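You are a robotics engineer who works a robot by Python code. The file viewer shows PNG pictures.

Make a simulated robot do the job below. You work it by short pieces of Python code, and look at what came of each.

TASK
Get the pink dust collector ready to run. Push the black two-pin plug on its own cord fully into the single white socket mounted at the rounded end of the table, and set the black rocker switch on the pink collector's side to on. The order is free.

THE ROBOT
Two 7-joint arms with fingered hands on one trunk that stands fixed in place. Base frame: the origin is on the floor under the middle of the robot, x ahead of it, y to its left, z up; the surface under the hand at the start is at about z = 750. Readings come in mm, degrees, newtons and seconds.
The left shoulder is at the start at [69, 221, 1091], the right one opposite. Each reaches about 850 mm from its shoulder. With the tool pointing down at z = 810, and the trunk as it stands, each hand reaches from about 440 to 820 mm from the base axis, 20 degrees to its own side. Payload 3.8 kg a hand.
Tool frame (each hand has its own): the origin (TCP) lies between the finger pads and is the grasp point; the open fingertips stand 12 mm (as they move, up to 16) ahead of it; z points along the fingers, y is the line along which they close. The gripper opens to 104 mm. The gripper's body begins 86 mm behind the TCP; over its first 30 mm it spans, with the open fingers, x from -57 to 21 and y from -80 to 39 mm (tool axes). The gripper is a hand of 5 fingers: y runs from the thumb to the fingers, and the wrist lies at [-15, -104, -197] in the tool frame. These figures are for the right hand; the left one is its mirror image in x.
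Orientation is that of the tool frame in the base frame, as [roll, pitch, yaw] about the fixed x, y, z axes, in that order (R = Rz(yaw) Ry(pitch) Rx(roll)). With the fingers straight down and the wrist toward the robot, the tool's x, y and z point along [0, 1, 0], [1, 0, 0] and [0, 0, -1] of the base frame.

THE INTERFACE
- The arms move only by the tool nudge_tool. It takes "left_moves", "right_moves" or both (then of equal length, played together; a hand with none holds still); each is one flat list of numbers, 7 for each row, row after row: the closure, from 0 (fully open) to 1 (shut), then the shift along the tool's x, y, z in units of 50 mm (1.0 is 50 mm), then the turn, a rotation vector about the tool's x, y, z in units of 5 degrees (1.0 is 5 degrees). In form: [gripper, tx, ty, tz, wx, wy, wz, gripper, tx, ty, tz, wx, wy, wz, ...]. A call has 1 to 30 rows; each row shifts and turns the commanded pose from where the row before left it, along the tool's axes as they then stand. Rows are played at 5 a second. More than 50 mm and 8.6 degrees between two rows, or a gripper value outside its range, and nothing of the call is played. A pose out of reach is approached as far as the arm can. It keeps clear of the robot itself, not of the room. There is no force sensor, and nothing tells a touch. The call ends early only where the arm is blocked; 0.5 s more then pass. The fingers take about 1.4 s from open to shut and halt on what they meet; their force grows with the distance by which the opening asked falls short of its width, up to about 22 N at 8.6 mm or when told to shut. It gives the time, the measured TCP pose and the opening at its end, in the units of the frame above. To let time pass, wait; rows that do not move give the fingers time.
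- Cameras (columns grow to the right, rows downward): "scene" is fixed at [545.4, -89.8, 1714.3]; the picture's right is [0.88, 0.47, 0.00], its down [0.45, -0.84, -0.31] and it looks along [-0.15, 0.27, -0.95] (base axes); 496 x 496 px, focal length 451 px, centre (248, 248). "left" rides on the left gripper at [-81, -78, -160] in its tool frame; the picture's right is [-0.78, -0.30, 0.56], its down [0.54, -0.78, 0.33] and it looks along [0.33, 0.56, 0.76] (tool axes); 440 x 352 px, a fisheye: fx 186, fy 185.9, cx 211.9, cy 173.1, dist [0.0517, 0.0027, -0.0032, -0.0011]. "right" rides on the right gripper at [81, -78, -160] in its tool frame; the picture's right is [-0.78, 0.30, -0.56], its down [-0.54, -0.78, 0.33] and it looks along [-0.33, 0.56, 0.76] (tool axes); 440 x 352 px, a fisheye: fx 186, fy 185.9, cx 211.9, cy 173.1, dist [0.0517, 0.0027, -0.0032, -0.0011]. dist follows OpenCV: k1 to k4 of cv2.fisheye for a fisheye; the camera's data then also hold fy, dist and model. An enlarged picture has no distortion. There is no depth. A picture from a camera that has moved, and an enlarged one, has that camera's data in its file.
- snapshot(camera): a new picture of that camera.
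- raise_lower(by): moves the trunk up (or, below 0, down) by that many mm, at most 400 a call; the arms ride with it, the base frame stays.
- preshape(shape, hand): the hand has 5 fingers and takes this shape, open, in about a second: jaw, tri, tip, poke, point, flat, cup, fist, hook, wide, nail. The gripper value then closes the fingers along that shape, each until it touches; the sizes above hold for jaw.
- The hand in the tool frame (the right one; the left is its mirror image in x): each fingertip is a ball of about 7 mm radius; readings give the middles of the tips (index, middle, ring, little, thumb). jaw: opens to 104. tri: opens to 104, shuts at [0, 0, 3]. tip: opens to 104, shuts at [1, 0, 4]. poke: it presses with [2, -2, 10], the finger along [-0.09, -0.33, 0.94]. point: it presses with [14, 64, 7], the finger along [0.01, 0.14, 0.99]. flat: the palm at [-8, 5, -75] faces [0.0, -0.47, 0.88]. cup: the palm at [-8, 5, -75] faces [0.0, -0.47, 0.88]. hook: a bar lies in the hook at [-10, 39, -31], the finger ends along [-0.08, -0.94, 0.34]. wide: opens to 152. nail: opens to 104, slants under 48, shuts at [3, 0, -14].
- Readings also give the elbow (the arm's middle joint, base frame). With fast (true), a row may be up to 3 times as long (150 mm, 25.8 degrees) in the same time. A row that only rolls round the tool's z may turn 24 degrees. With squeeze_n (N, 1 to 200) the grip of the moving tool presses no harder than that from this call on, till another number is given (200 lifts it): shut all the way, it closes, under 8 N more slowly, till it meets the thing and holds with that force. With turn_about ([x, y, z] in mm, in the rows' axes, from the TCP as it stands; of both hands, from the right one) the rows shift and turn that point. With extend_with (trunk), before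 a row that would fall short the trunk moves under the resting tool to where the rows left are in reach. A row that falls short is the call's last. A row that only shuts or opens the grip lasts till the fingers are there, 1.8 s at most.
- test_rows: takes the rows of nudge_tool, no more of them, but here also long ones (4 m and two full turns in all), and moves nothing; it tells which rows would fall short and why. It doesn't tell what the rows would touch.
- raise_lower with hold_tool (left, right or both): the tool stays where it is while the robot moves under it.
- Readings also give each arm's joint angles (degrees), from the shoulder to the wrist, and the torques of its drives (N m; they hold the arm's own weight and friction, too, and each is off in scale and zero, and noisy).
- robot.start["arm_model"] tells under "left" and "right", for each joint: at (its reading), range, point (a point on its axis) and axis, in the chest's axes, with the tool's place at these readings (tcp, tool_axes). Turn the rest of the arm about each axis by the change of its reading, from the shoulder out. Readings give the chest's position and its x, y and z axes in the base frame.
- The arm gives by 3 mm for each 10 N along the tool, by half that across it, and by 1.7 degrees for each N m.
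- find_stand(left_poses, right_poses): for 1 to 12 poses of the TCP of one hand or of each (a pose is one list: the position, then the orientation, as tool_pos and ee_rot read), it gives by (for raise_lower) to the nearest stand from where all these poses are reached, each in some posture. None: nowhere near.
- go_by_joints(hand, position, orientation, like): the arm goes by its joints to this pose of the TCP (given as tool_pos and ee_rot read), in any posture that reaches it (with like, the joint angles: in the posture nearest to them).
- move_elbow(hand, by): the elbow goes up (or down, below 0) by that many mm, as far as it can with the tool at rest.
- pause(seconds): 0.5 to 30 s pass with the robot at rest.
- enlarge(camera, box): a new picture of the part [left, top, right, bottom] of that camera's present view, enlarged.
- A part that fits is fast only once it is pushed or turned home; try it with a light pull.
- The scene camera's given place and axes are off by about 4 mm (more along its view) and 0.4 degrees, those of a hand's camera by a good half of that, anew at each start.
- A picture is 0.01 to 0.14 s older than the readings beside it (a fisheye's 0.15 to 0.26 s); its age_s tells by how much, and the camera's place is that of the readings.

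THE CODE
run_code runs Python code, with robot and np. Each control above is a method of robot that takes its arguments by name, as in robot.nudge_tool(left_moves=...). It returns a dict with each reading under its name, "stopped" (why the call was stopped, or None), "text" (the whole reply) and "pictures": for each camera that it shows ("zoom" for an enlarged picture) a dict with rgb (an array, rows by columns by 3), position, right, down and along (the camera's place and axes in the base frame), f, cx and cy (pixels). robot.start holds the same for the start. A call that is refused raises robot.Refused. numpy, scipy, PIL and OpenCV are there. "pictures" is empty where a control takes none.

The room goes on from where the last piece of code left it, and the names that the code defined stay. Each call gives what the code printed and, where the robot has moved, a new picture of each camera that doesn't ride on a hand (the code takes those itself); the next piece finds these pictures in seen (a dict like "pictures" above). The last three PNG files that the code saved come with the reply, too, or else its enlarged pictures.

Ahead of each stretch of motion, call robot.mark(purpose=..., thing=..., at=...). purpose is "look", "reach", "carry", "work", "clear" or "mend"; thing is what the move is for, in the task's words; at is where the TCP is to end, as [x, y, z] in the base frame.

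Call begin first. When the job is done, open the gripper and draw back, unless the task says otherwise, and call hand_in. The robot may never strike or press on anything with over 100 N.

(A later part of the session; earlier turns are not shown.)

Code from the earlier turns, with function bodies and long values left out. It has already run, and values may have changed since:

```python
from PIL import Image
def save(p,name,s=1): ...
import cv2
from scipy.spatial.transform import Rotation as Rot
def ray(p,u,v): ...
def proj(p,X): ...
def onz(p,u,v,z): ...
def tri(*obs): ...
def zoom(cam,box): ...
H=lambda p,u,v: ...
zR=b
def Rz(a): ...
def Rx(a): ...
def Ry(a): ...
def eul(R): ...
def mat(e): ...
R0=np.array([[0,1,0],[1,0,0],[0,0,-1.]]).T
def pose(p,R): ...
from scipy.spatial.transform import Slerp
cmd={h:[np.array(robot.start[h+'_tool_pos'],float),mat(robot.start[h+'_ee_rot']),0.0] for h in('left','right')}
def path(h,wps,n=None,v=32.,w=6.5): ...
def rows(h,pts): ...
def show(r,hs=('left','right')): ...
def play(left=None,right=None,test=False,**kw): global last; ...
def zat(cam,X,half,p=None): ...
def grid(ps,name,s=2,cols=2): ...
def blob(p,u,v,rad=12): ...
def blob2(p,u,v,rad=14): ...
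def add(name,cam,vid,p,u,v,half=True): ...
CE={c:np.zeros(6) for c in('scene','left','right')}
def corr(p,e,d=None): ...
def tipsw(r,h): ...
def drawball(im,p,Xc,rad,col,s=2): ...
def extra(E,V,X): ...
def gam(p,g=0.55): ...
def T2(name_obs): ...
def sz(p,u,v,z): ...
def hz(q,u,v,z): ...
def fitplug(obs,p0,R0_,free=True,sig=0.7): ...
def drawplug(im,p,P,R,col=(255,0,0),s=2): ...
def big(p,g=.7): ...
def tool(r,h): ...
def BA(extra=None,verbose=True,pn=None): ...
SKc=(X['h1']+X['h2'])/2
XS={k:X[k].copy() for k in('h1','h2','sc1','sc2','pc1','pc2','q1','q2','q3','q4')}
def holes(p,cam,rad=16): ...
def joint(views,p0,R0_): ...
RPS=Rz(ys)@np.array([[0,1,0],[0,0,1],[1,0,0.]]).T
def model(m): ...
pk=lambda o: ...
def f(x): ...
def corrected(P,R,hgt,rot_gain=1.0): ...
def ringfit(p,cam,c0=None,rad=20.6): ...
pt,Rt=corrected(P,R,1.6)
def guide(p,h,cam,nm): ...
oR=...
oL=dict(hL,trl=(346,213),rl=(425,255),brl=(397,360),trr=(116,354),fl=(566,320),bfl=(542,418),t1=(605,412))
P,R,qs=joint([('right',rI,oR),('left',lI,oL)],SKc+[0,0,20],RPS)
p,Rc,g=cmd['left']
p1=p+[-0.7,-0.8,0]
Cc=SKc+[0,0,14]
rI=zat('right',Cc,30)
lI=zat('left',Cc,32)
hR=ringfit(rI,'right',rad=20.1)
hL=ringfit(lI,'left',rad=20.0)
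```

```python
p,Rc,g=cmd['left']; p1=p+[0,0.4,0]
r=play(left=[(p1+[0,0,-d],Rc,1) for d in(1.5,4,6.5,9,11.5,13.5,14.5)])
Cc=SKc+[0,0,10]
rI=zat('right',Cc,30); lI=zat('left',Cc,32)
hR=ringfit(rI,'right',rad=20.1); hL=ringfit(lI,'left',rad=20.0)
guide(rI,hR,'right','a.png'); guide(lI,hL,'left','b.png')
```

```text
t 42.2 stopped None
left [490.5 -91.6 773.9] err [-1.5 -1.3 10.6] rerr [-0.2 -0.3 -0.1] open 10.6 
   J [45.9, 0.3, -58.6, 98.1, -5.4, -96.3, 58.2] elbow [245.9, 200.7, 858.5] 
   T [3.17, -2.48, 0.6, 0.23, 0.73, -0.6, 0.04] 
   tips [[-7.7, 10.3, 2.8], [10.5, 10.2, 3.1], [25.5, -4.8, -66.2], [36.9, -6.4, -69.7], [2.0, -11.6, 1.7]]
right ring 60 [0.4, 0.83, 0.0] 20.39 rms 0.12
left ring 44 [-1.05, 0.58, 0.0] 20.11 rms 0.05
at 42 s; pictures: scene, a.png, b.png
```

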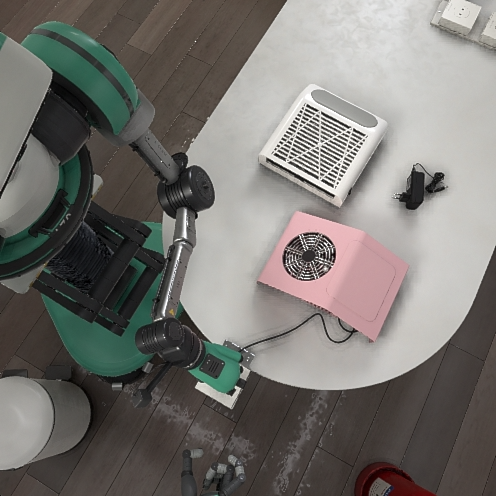

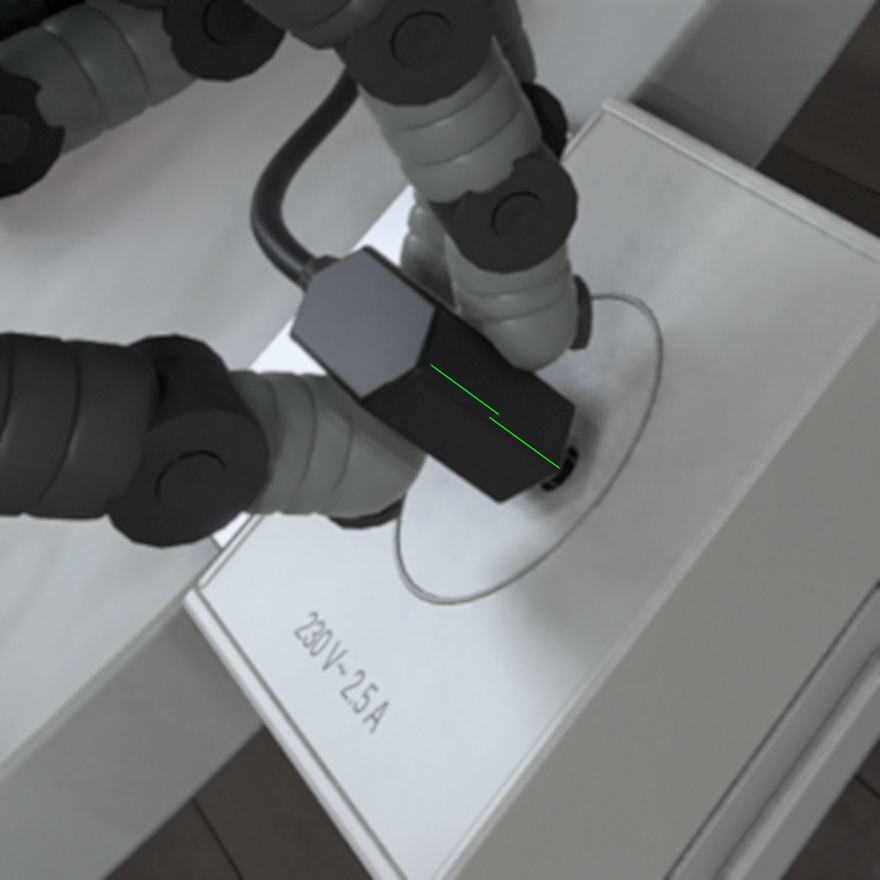

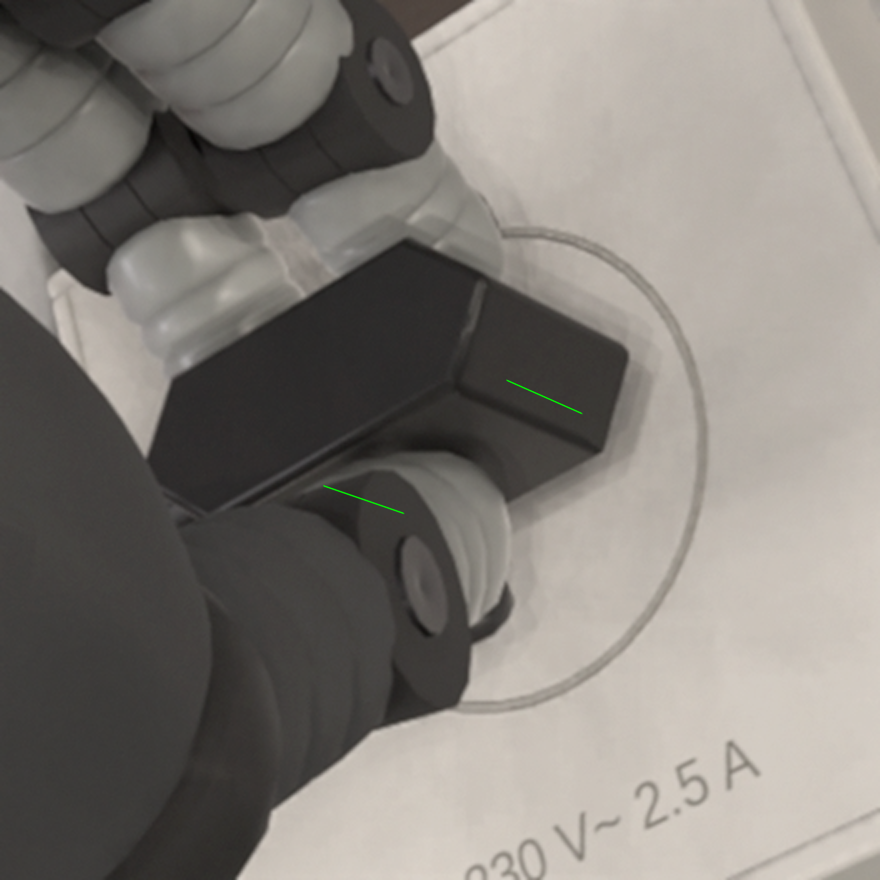

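```python
oR=dict(hR,rl=(413,368),trl=(438,308),trr=(368,246),brr=(290,335),brl=(359,402),tfl=(576,409),bfl=(500,503))
oL=dict(hL,trl=(406,237),rl=(487,280),brl=(457,387),trr=(173,379),fl=(630,351),bfl=(603,450))
P,R,qs=joint([('right',rI,oR),('left',lI,oL)],SKc+[0,0,4],RPS)
```

```text
cost 3.8 46 max 1.6 sd [0.18 0.2  0.2 ] [0.45 0.41 0.46] 
 views [ 0.12  0.57  0.03 -0.   -0.02 -0.02 -0.01 -1.02  0.07  0.04  0.05 -0.01]
t1-h2 [  0.2   -0.82 -13.56] t2-h1 [  0.27  -0.88 -13.26] face z 5.604874730863912
rot err (base) [ 0.58 -0.51 -0.2 ]
at 42 s; pictures: none, as the robot has not moved
```

```python
p,Rc,g=cmd['left']; p1=p+[0,0.6,0]
r=play(left=[(p1+[0,0,-d],Rc,1) for d in(1.5,4,6.5,8.7,10)])
rI=zat('right',Cc,30); lI=zat('left',Cc,32)
hR=ringfit(rI,'right',rad=20.1); hL=ringfit(lI,'left',rad=20.0)
guide(rI,hR,'right','a.png'); guide(lI,hL,'left','b.png')
```

```text
t 43.4 stopped None
left [491.9 -91.2 768.3] err [-0.1 -1.5 15. ] rerr [-0.4 -0.5 -0.2] open 11.1 
   J [45.3, 0.6, -58.8, 97.7, -5.9, -95.4, 58.5] elbow [241.4, 201.6, 857.6] 
   T [0.86, 0.25, -0.73, -2.08, 1.64, -0.76, -0.07] 
   tips [[-8.9, 8.8, 3.2], [10.5, 10.2, 3.1], [25.5, -4.8, -66.2], [36.9, -6.4, -69.7], [0.0, -12.5, 2.2]]
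right ring 23 [-0.79, -0.65, 0.0] 19.01 rms 0.09
left ring 37 [-1.18, 0.19, 0.0] 20.15 rms 0.04
at 43 s; pictures: scene, a.png, b.png
```

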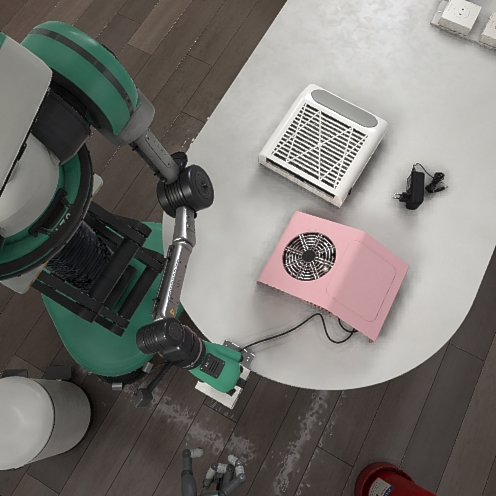

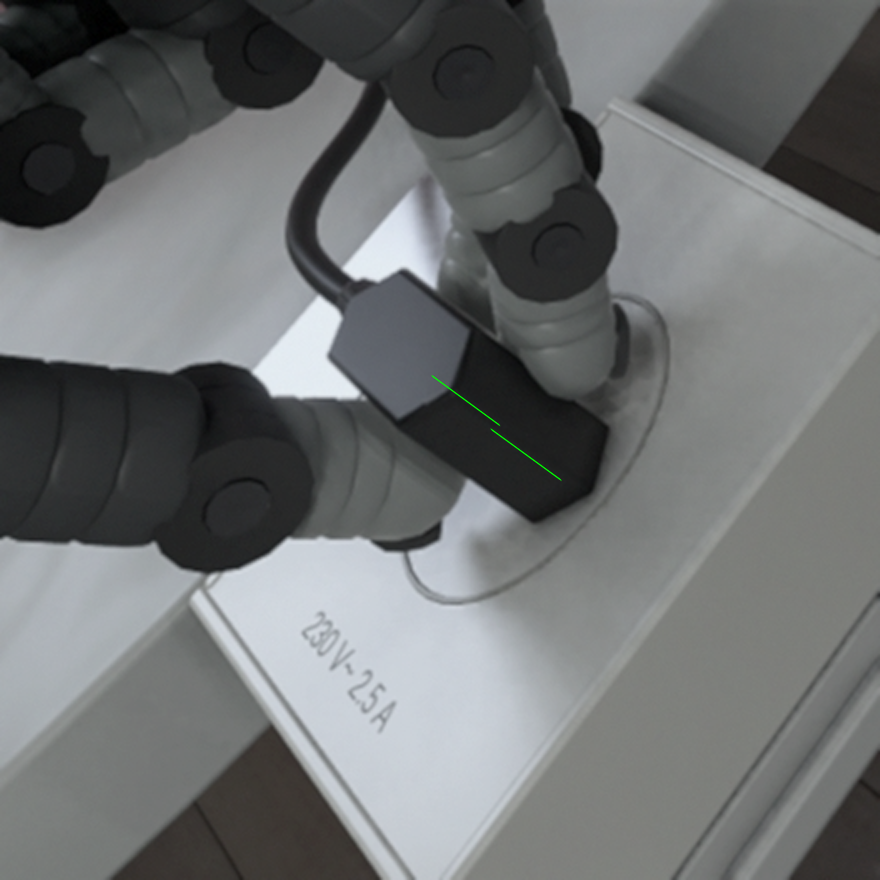

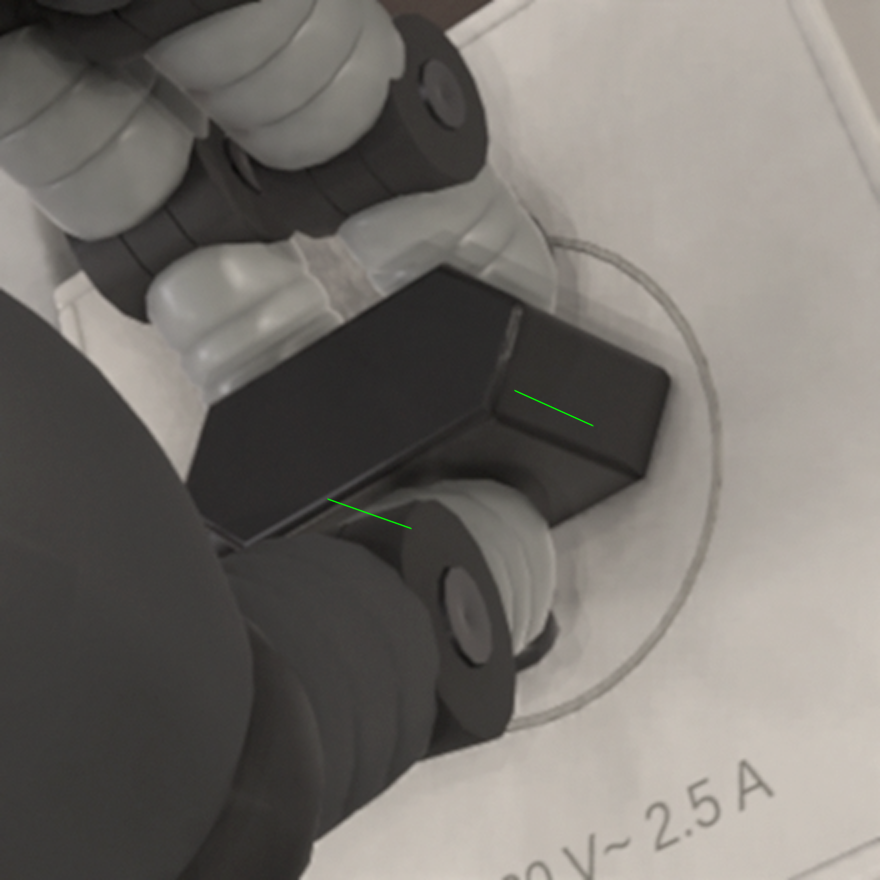

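```python
hR=ringfit(rI,'right',c0=SKc+[0.4,0.8,0],rad=20.2)
oR=dict(hR,rl=(449,389),trl=(474,329),trr=(404,268),brr=(327,356),brl=(396,422),tfl=(609,427),bfl=(534,523))
oL=dict(hL,trl=(441,263),rl=(521,305),brl=(491,411),trr=(209,406),fl=(671,375),bfl=(644,477))
P,R,qs=joint([('right',rI,oR),('left',lI,oL)],SKc+[0,0,1],RPS)
for q,p,nm in zip(qs,(rI,lI),('a.png','b.png')):
    im=big(p); drawplug(im,q,P,R); drawplug(im,q,P*[1,1,0]+[0,0,SKc[2]],R,(0,255,0)); Image.fromarray(im).save(nm)
```

```text
right ring 22 [-1.2, -0.86, 0.0] 18.59 rms 0.08
cost 31.4 46 max 5.0 sd [0.28 0.26 0.23] [0.61 0.71 0.63] 
 views [-0.02  0.37  1.22  0.24 -0.01 -0.04 -0.59 -1.19  0.22 -0.02  0.1  -0.03]
t1-h2 [  0.96  -0.46 -19.18] t2-h1 [  1.1   -0.51 -19.17] face z -0.16124869984969337
rot err (base) [-0.29 -0.46 -0.43]
at 43 s; pictures: a.png, b.png
```

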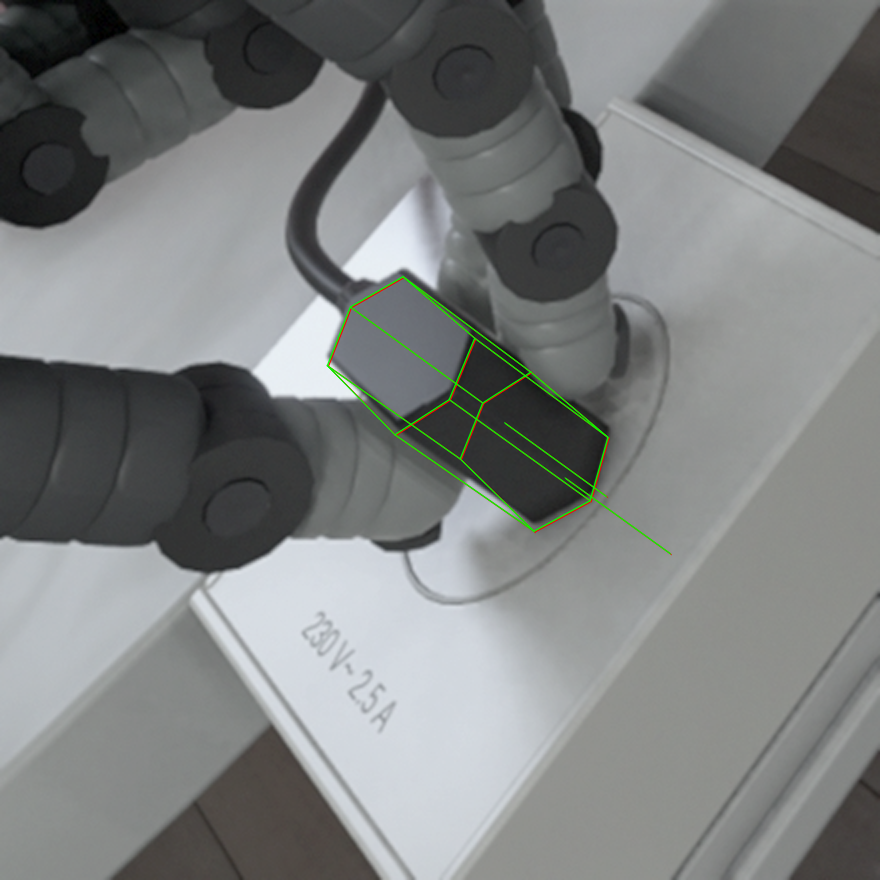

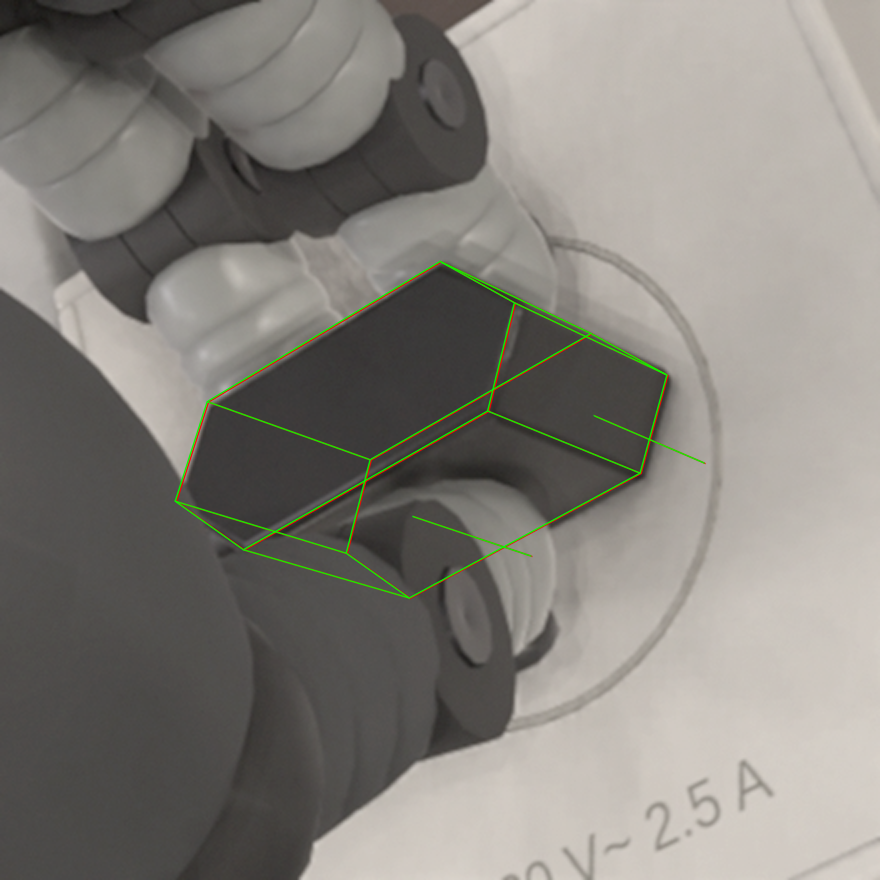

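```python
rIa,lIa=rI,lI
p,Rc,g=cmd['left']
r=play(left=[(p+[0,0,-d],Rc,1) for d in(1.5,3.2,4.2)])
rI=zat('right',Cc,30); lI=zat('left',Cc,32)
grid([gam(rI,.85)],'a.png',2,1); grid([gam(lI,.85)],'b.png',2,1)
hL=ringfit(lI,'left',rad=20.0); print(hL)
```

```text
t 44.2 stopped None
left [492.  -91.3 767.8] err [ 0.  -1.6 18.7] rerr [-0.5 -0.7 -0.2] open 11.6 
   J [45.2, 0.6, -58.8, 97.6, -6.0, -95.1, 58.6] elbow [243.3, 200.2, 856.6] 
   T [-1.89, 1.37, -2.1, -5.63, 2.14, -0.62, 0.01] 
   tips [[-8.9, 8.8, 3.2], [9.6, 9.4, 1.6], [25.5, -4.8, -66.2], [36.9, -6.4, -69.7], [0.8, -11.9, 1.7]]
left ring 25 [0.23, -0.37, 0.0] 20.17 rms 0.05
{'h1': (np.float64(407.1087420793803), np.float64(500.4851963787844)), 'h2': (np.float64(588.6589547545366), np.float64(397.8229828615314))}
at 44 s; pictures: scene, a.png, b.png
```

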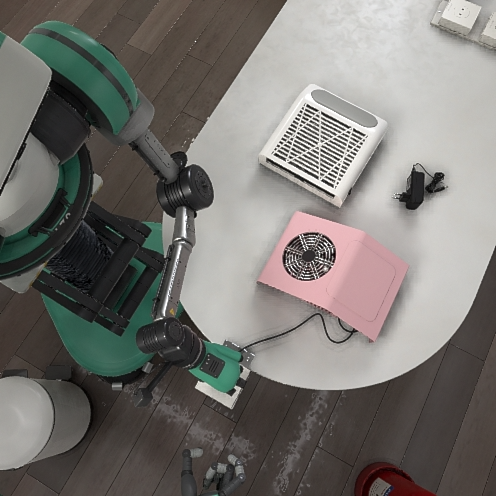

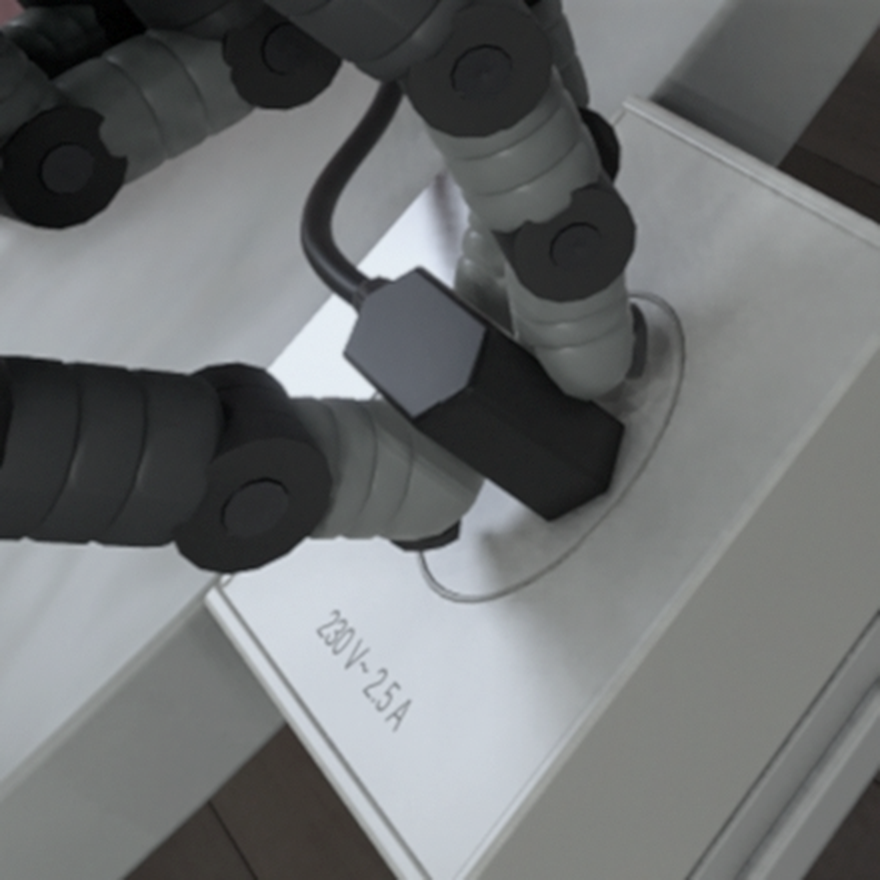

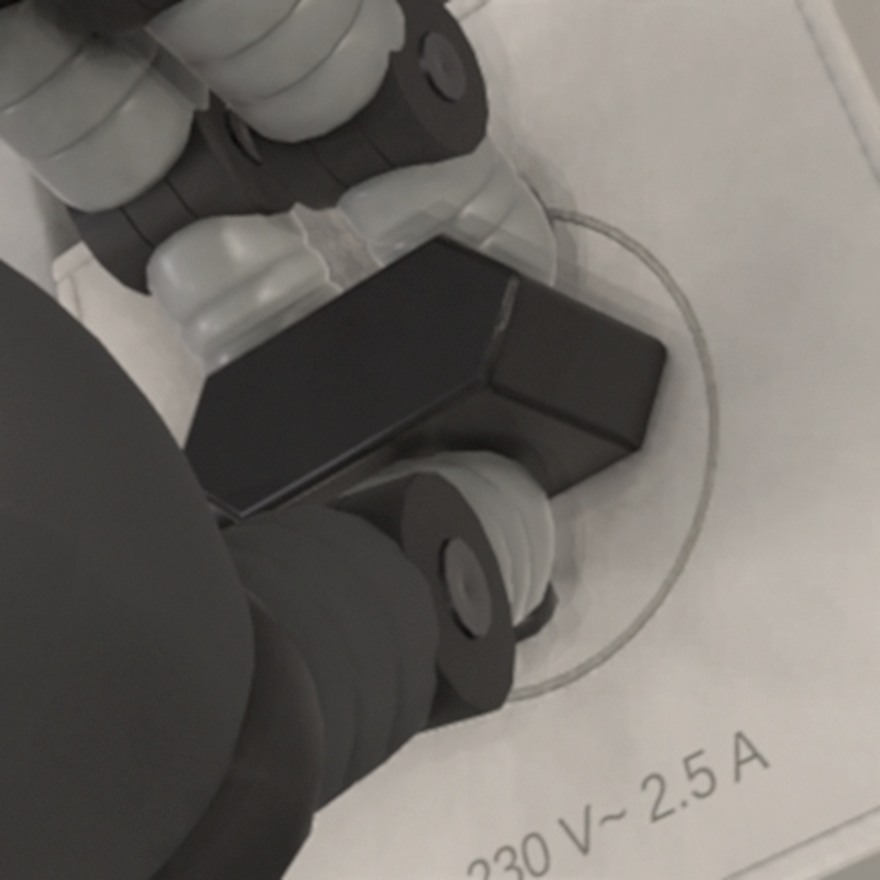

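```python
p,Rc,g=cmd['left']
robot.mark(purpose='clear',thing='black two-pin plug',at=[float(x) for x in p+[0,0,85]])
pe=p+[0,-0.5,16.5]
r=play(left=[(p+[0,0,4],Rc,1),(p+[0,-.2,11],Rc,1),(pe,Rc,1),(pe,Rc,0.62)])
assert r['left_opening']>30
r=play(left=path('left',[(pe+[0,5,35],Rc,0.6),(pe+[0,25,80],Rc,0.55)],n=6))
rI=zat('right',Cc,30); lI=zat('left',Cc,28)
grid([gam(rI,.85)],'a.png',2,1); grid([gam(lI,.85)],'b.png',2,1)
sW=zoom('scene',[300,140,460,300]); save(sW,'c.png',2)
```

```text
t 46.7 stopped None
left [492.2 -91.5 768. ] err [ 0.2 -1.3  2.4] rerr [ 0.1  0.1 -0.1] open 39.9 
   J [45.3, 0.4, -58.6, 97.7, -5.8, -95.9, 58.2] elbow [242.0, 197.7, 853.1] 
   T [9.82, -7.61, 3.82, 7.43, -0.57, 0.32, 0.17] 
   tips [[-8.1, 26.3, 4.0], [7.8, 27.5, 4.1], [25.1, -7.6, -55.5], [36.1, -8.2, -61.9], [0.4, -26.8, 2.9]]
t 48.4 stopped None
left [491.1 -64.7 846.3] err [-0.9  0.5  0.7] rerr [ 0.1  0.2 -0.1] open 45.9 
   J [50.2, 0.8, -53.1, 106.2, -1.4, -106.5, 52.9] elbow [263.3, 201.1, 871.4] 
   T [10.61, -6.92, 3.49, 6.17, -0.64, 0.4, 0.15] 
   tips [[-9.4, 29.7, 4.4], [8.3, 30.7, 4.1], [25.2, -7.3, -55.3], [36.7, -7.9, -62.3], [0.8, -31.8, 2.7]]
at 48 s; pictures: scene, a.png, b.png, c.png
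```

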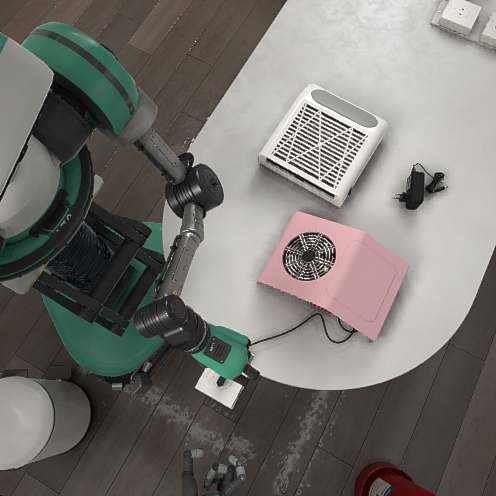

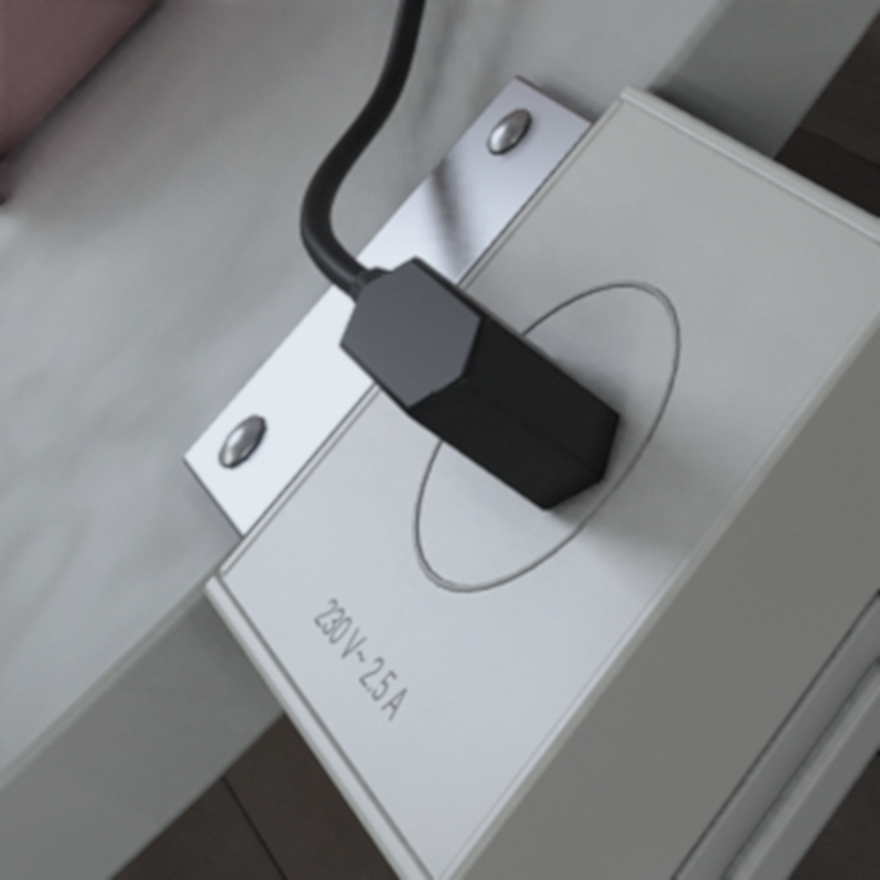

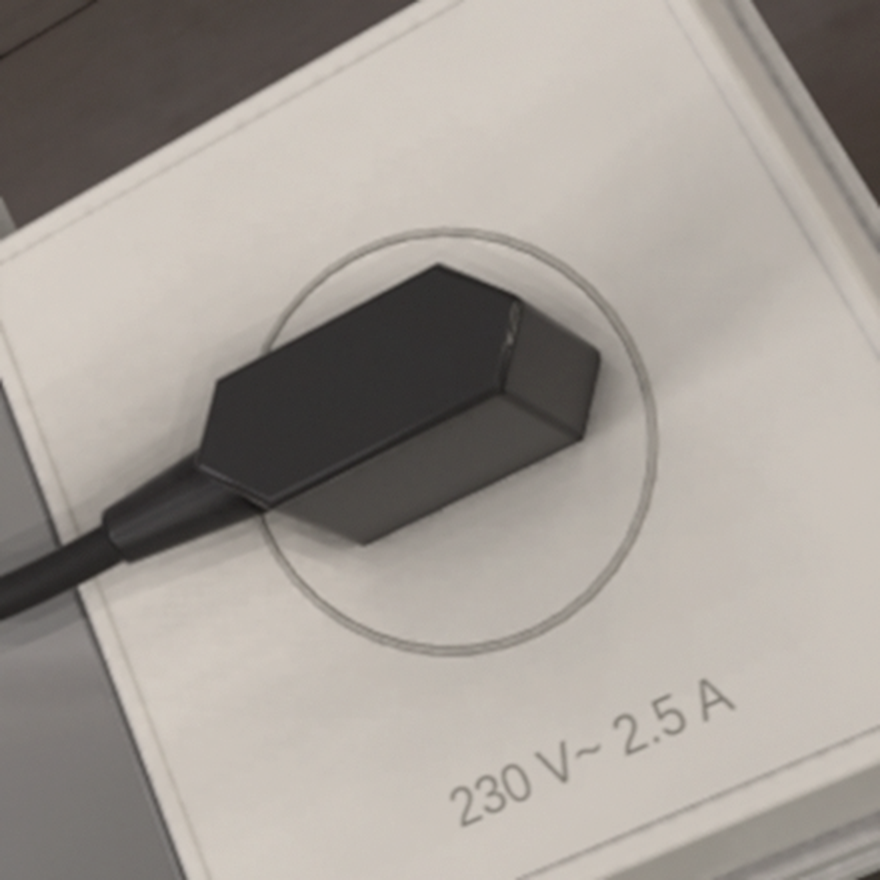

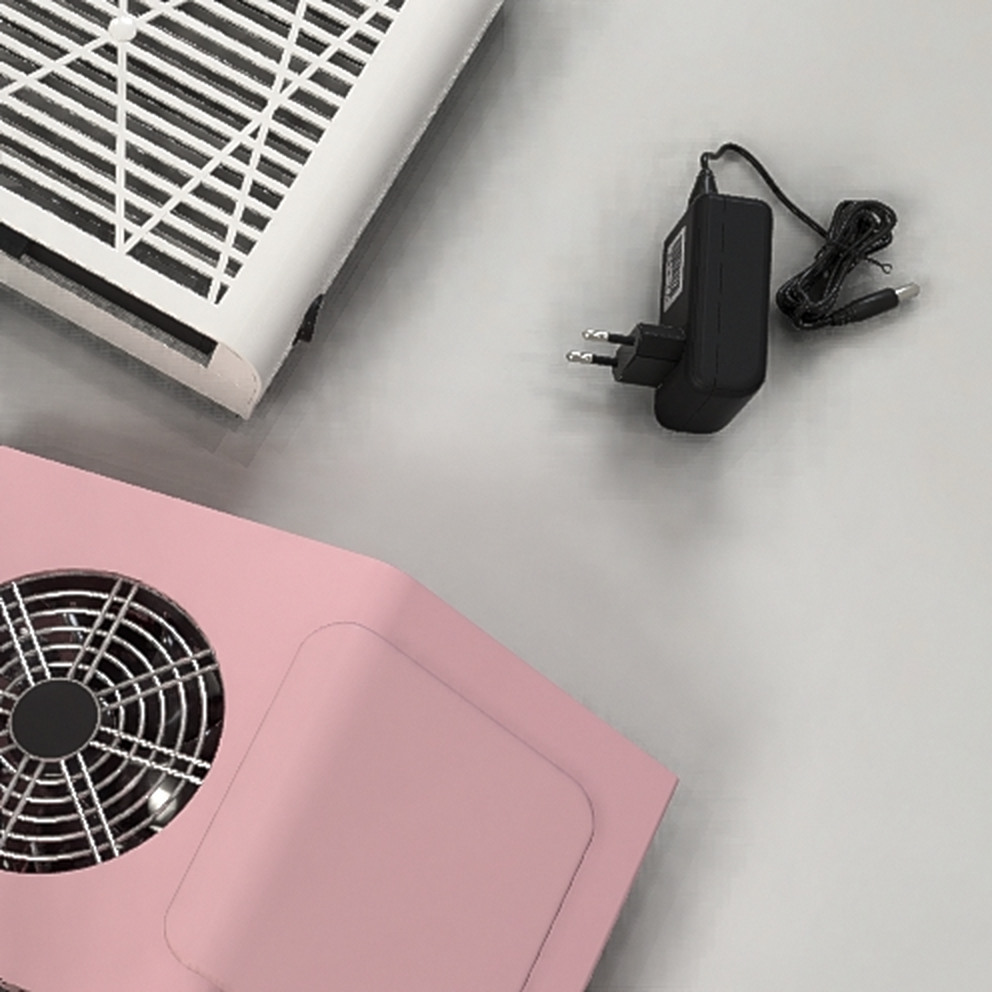

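```python
hR=ringfit(rI,'right',rad=20.2); hL=ringfit(lI,'left',rad=20.1)
oR=dict(hR,sc1=(509,132),sc2=(242,441),pc1=(518,76),pc2=(183,458),rl=(461,378),trl=(486,319),trr=(415,257),brr=(339,346),brl=(407,410),tfl=(621,416),bfl=(545,511),fl=(602,480))
oL=dict(hL,trl=(438,263),rl=(521,300),brl=(504,391),trr=(218,381),rr=(196,464),brr=(268,503),fl=(601,354),bfl=(582,439),bfr=(363,545))
P,R,qs=joint([('right',rI,oR),('left',lI,oL)],SKc+[0,0,1],RPS)
print('white corner foot',sz(sW,248,418,750),'white side top',sz(sW,222,340,800),'white rocker',sz(sW,312,318,775))
print('pink ridge +y',sz(sW,392,564,830),'pink far corner',sz(sW,678,779,789),'pink front corner',sz(zR,75,390,772))
print('adapter',sz(sW,690,432,750),sz(sW,567,356,775),sz(sW,730,390,795),sz(sW,730,197,795))
lW=zoom('scene',[250,75,400,225]); save(lW,'a.png',2)
rr=robot.snapshot(camera='right')['pictures']['right']
rW3=zat('right',[610,135,785],40,rr); grid([gam(rW3,.8)],'b.png',2,1)
```

```text
right ring 66 [1.34, -2.31, 0.0] 20.26 rms 0.1
left ring 61 [0.66, -0.27, 0.0] 20.09 rms 0.1
cost 5.3 62 max 1.4 sd [0.14 0.15 0.19] [0.39 0.33 0.41] 
 views [-1.56  0.24  0.3  -0.02 -0.08 -0.03 -0.05  0.54 -0.24 -0.03  0.    0.  ]
t1-h2 [  0.05  -0.4  -18.56] t2-h1 [  0.08  -0.46 -18.36] face z 0.5520044536547175
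rot err (base) [ 0.28 -0.02 -0.09]
white corner foot [540.3 372.1 750. ] white side top [519.6 371.2 800. ] white rocker [544.3 407.8 775. ]
pink ridge +y [606.1 308.7 830. ] pink far corner [727.8 302.2 789. ] pink front corner [457.4 305.  772. ]
adapter [688.  446.1 750. ] [633.1 438.7 775. ] [687.8 443.2 795. ] [658.9 514.9 795. ]
at 48 s; pictures: a.png, b.png
```

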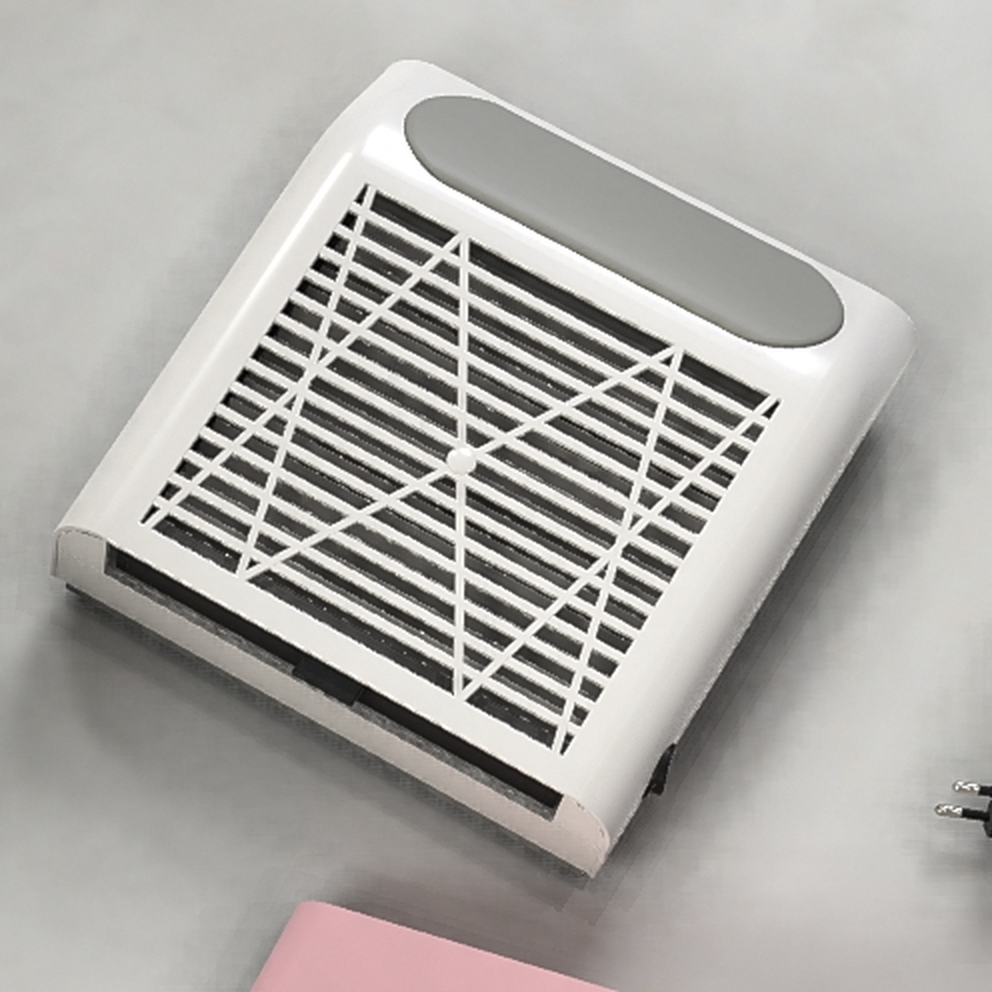

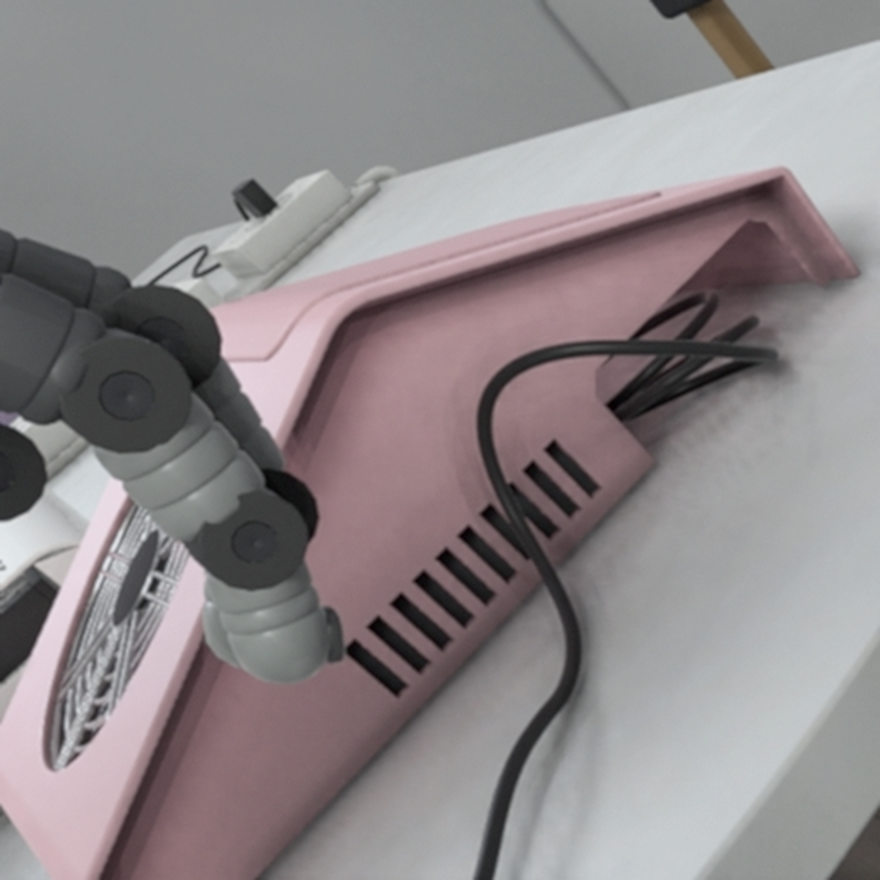

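```python
Rv2=Rz(15)@Rx(-62)@R0; pv=np.array([588,378,858.])
sl=Slerp([0,1],Rot.from_matrix([cmd['left'][1],Rv2]))
pl3=path('left',[(np.array([515,70,888.]),sl(0.3).as_matrix(),0.6),(np.array([555,260,895.]),sl(0.72).as_matrix(),0.7),(pv,Rv2,0.75)],v=36)
print(len(pl3)); play(left=pl3,test=True)
KL=np.array([[0,30,11],[0,-30,11],[-81,-78,-160],[-24,0,-60],[58,20,-30],[58,-55,-129],[0,60,-40],[0,-65,-60],[15,-104,-197]],float)
for a in pl3[::2]:
    W=a[0]+KL@a[1].T; print(a[0],W[np.argmin(W[:,2])])
```

```text
18
every row is in reach
left fingertips at the last pose, as now bent (base frame): [[618.0, 378.0, 865.0], [616.0, 386.0, 850.0], [564.0, 434.0, 863.0], [560.0, 445.0, 855.0], [558.0, 367.0, 858.0]]
[492.6 -61.4 847.2] [463. -62. 835.]
[497.3 -31.2 860.2] [467.9 -33.1 847.8]
[507.2  27.1 880.6] [478.1  22.7 868.2]
[519.   91.4 889.4] [490.3  84.3 877.4]
[532.2 157.6 892.8] [503.8 147.9 881.7]
[546.5 223.8 894.7] [555.1 290.4 882.3]
[562.  287.8 892.2] [569.2 351.7 869.4]
[578.  344.9 873.1] [584.  405.  841.1]
[586.9 374.3 859.7] [592.3 431.8 823.1]
at 48 s; pictures: scene
```

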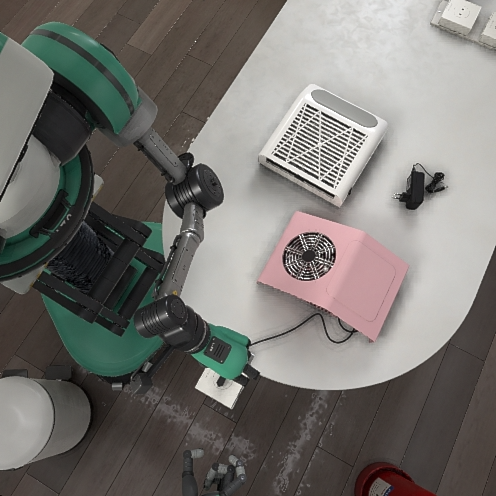

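```python
robot.mark(purpose='reach',thing='black rocker switch on the pink collector',at=[float(x) for x in pv])
r=play(left=pl3)
ll=robot.snapshot(camera='left')['pictures']['left']
lW=zat('left',[600,292,790],55,ll)
save(ll,'a.png',2); grid([gam(lW,.75)],'b.png',2,1)
```

```text
t 52.3 stopped None
left [586.  377.7 857.5] err [-2.  -0.3 -0.5] rerr [-0.2  0.2 -0. ] open 27.2 
   J [24.1, 33.7, 21.2, 83.4, 83.3, -68.3, 13.1] elbow [144.1, 391.9, 865.3] 
   T [8.31, 12.17, 4.02, 8.58, 0.74, 0.65, 0.11] 
   tips [[-8.3, 19.8, 4.6], [9.6, 20.6, 4.2], [25.2, -7.3, -55.3], [37.0, -7.7, -62.1], [0.0, -20.9, 3.2]]
at 52 s; pictures: scene, a.png, b.png
```

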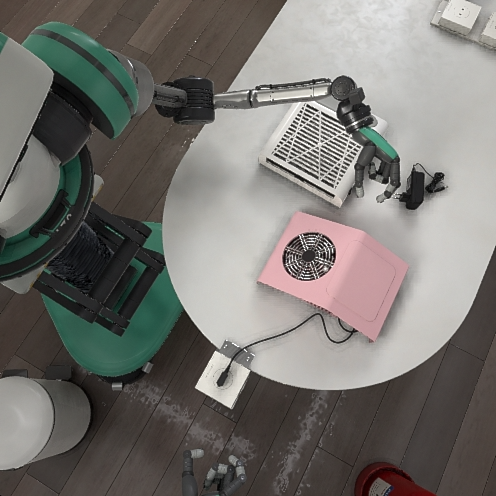

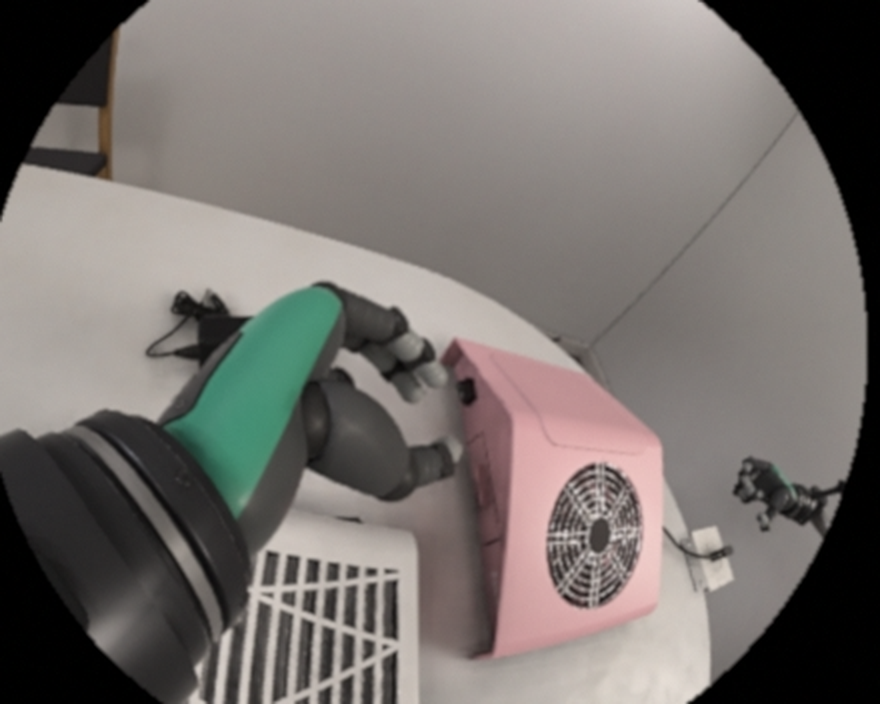

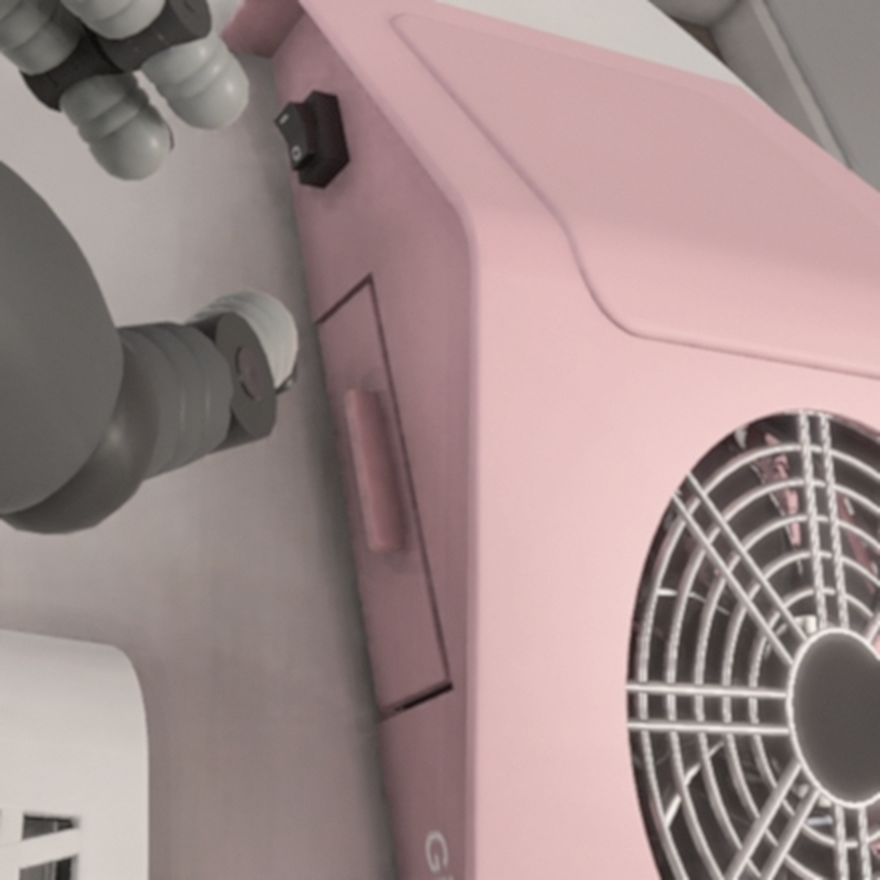

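```python
lK=zoom('left',[215,178,251,214]); grid([gam(lK,.6)],'a.png',2,1)
q=corr(lW,CE['left']); print(q['position'])
def ony(q,u,v,y):
    o,d=ray(q,(u+.5)/2-.5,(v+.5)/2-.5); return o+d*(y-o[1])/d[1]
print('wall foot',hz(q,300,222,751),hz(q,380,722,751),hz(q,272,57,751))
print('ridge edge',tri((corr(sW,CE['scene']),196,282),(q,234,107)))
for y in(286,290,294):
    print(y,[ony(q,u,v,y) for u,v in[(338,95),(350,160),(325,188),(371,274),(453,687)]])
```

```text
[ 484.2  458.2 1005.2]
wall foot [666.  283.9 751. ] [541.7 283.1 751. ] [725.7 284.9 751. ]
ridge edge (array([608.1, 305. , 841.6]), [2.9, 2.9])
286 [array([688.5, 286. , 781.9]), array([667. , 286. , 781.7]), array([666.3, 286. , 768.4]), array([633.2, 286. , 781.4]), array([541.2, 286. , 782.3])]
290 [array([683.8, 290. , 787.1]), array([662.7, 290. , 786.9]), array([662. , 290. , 773.9]), array([629.7, 290. , 786.6]), array([539.9, 290. , 787.5])]
294 [array([679. , 294. , 792.3]), array([658.5, 294. , 792.1]), array([657.8, 294. , 779.4]), array([626.3, 294. , 791.8]), array([538.6, 294. , 792.7])]
at 52 s; pictures: a.png
```

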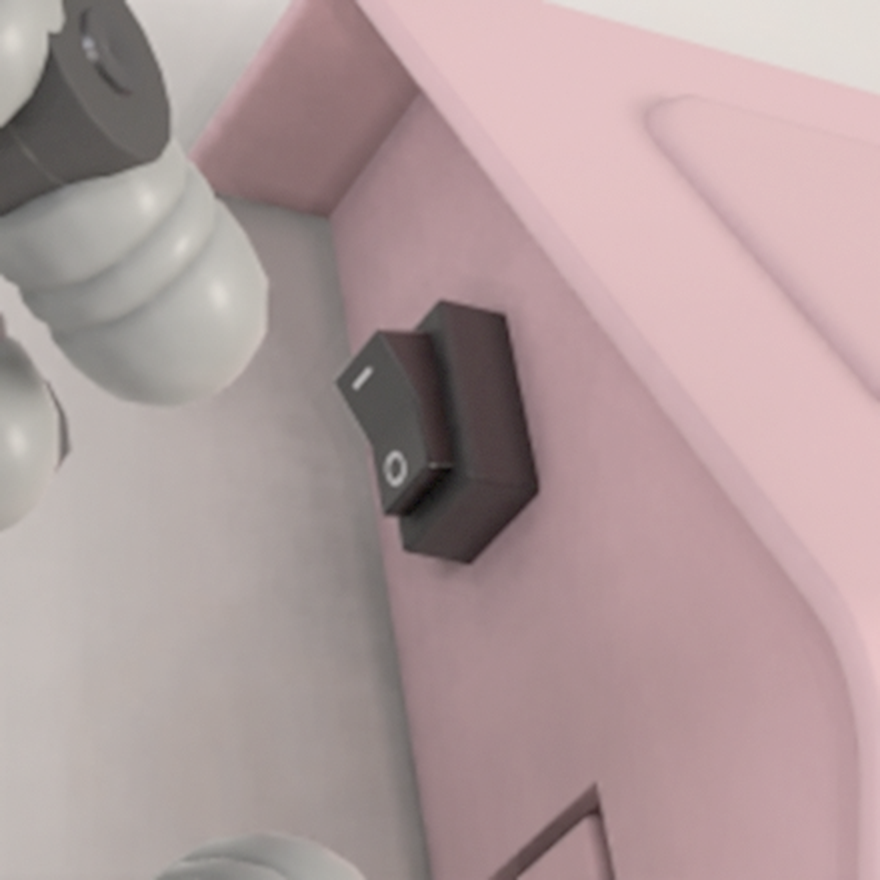

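```python
qk=corr(lK,CE['left'])
yw=284.3
a=ony(qk,505,314,yw);b=ony(qk,540,488,yw);c=ony(qk,469,564,yw); print('wall corners',a,b,c)
def onz2(u,v,z): return hz(qk,u,v,z)
ztop=(a[2]+b[2])/2; zc=(b[2]+c[2])/2
print('bezel front',onz2(441,300,ztop),onz2(483,479,ztop),onz2(404,548,c[2]))
Im=onz2(362,378,zc); Om=onz2(395,468,zc); print('I',Im,'O',Om,'I end',onz2(357,356,zc),'O end',onz2(407,489,zc))
r=robot.preshape(shape='poke',hand='left'); last=r; cmd['left'][2]=0.0; show(r,['left'])
print(r['text'])
lF=zat('left',np.array(r['left_tool_pos']),50); grid([gam(lF,.7)],'a.png',2,1)
sF=zat('scene',np.array(r['left_tool_pos'])+[-20,40,0],55); grid([gam(sF,.7)],'b.png',2,1)
```

```text
wall corners [690.6 284.3 779.5] [668.4 284.3 779.8] [668.  284.3 765.5]
bezel front [690.2 292.3 779.6] [668.  291.  779.6] [668.3 292.1 765.5]
I [683.3 298.9 772.6] O [672.6 296.6 772.6] I end [686.1 299.1 772.6] O end [670.2 295.5 772.6]
t 53.9 stopped None
left [585.9 377.4 857.6] err [-2.1 -0.6 -0.4] rerr [0.  0.3 0.2] open 0.2 
   J [24.0, 33.7, 21.2, 83.7, 83.2, -68.2, 13.3] elbow [144.1, 391.9, 865.3] 
   T [8.53, 13.15, 4.33, 8.06, 0.77, 0.4, 0.03] 
   tips [[-2.1, 4.3, 4.7], [9.2, -4.7, -43.2], [24.8, -8.7, -48.2], [38.6, -8.6, -54.7], [-9.8, 0.0, -37.8]]
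t: 53.9
left_tool_pos: [585.9, 377.4, 857.6]
left_ee_rot: [-179.4, 61.9, 105.7]
left_opening: 0.2
left_shape: poke
left_fingertips: [[-2.1, 4.3, 4.7], [9.2, -4.7, -43.2], [24.8, -8.7, -48.2], [38.6, -8.6, -54.7], [-9.8, 0.0, -37.8]]
left_joint angles: [24.0, 33.7, 21.2, 83.7, 83.2, -68.2, 13.3]
left_joint torques: [8.53, 13.15, 4.33, 8.06, 0.77, 0.4, 0.03]
left_elbow: [144.1, 391.9, 865.3]
right_tool_pos: [546.2, -208.0, 790.6]
right_ee_rot: [167.9, -70.1, 119.9]
right_opening: 48.0
right_shape: nail
right_fingertips: [[1.3, 30.6, -13.0], [-9.2, -4.0, -46.7], [-24.6, -8.2, -55.9], [-35.7, -7.1, -62.2], [0.8, -31.2, -14.3]]
right_joint angles: [42.0, 50.5, -40.7, 69.5, 142.3, -60.2, -24.4]
right_joint torques: [12.54, 8.82, 7.63, 4.16, 0.99, -0.03, -0.01]
right_elbow: [191.8, -435.0, 930.4]
trunk travel left (down, up): [-175.0, 281.0]
chest position: [29.8, 0.6, 1098.9]
chest axes: [[0.9786, 0.0, -0.2058], [0.0, 1.0, 0.0], [0.2058, 0.0, 0.9786]]
at 54 s; pictures: scene, a.png, b.png
```

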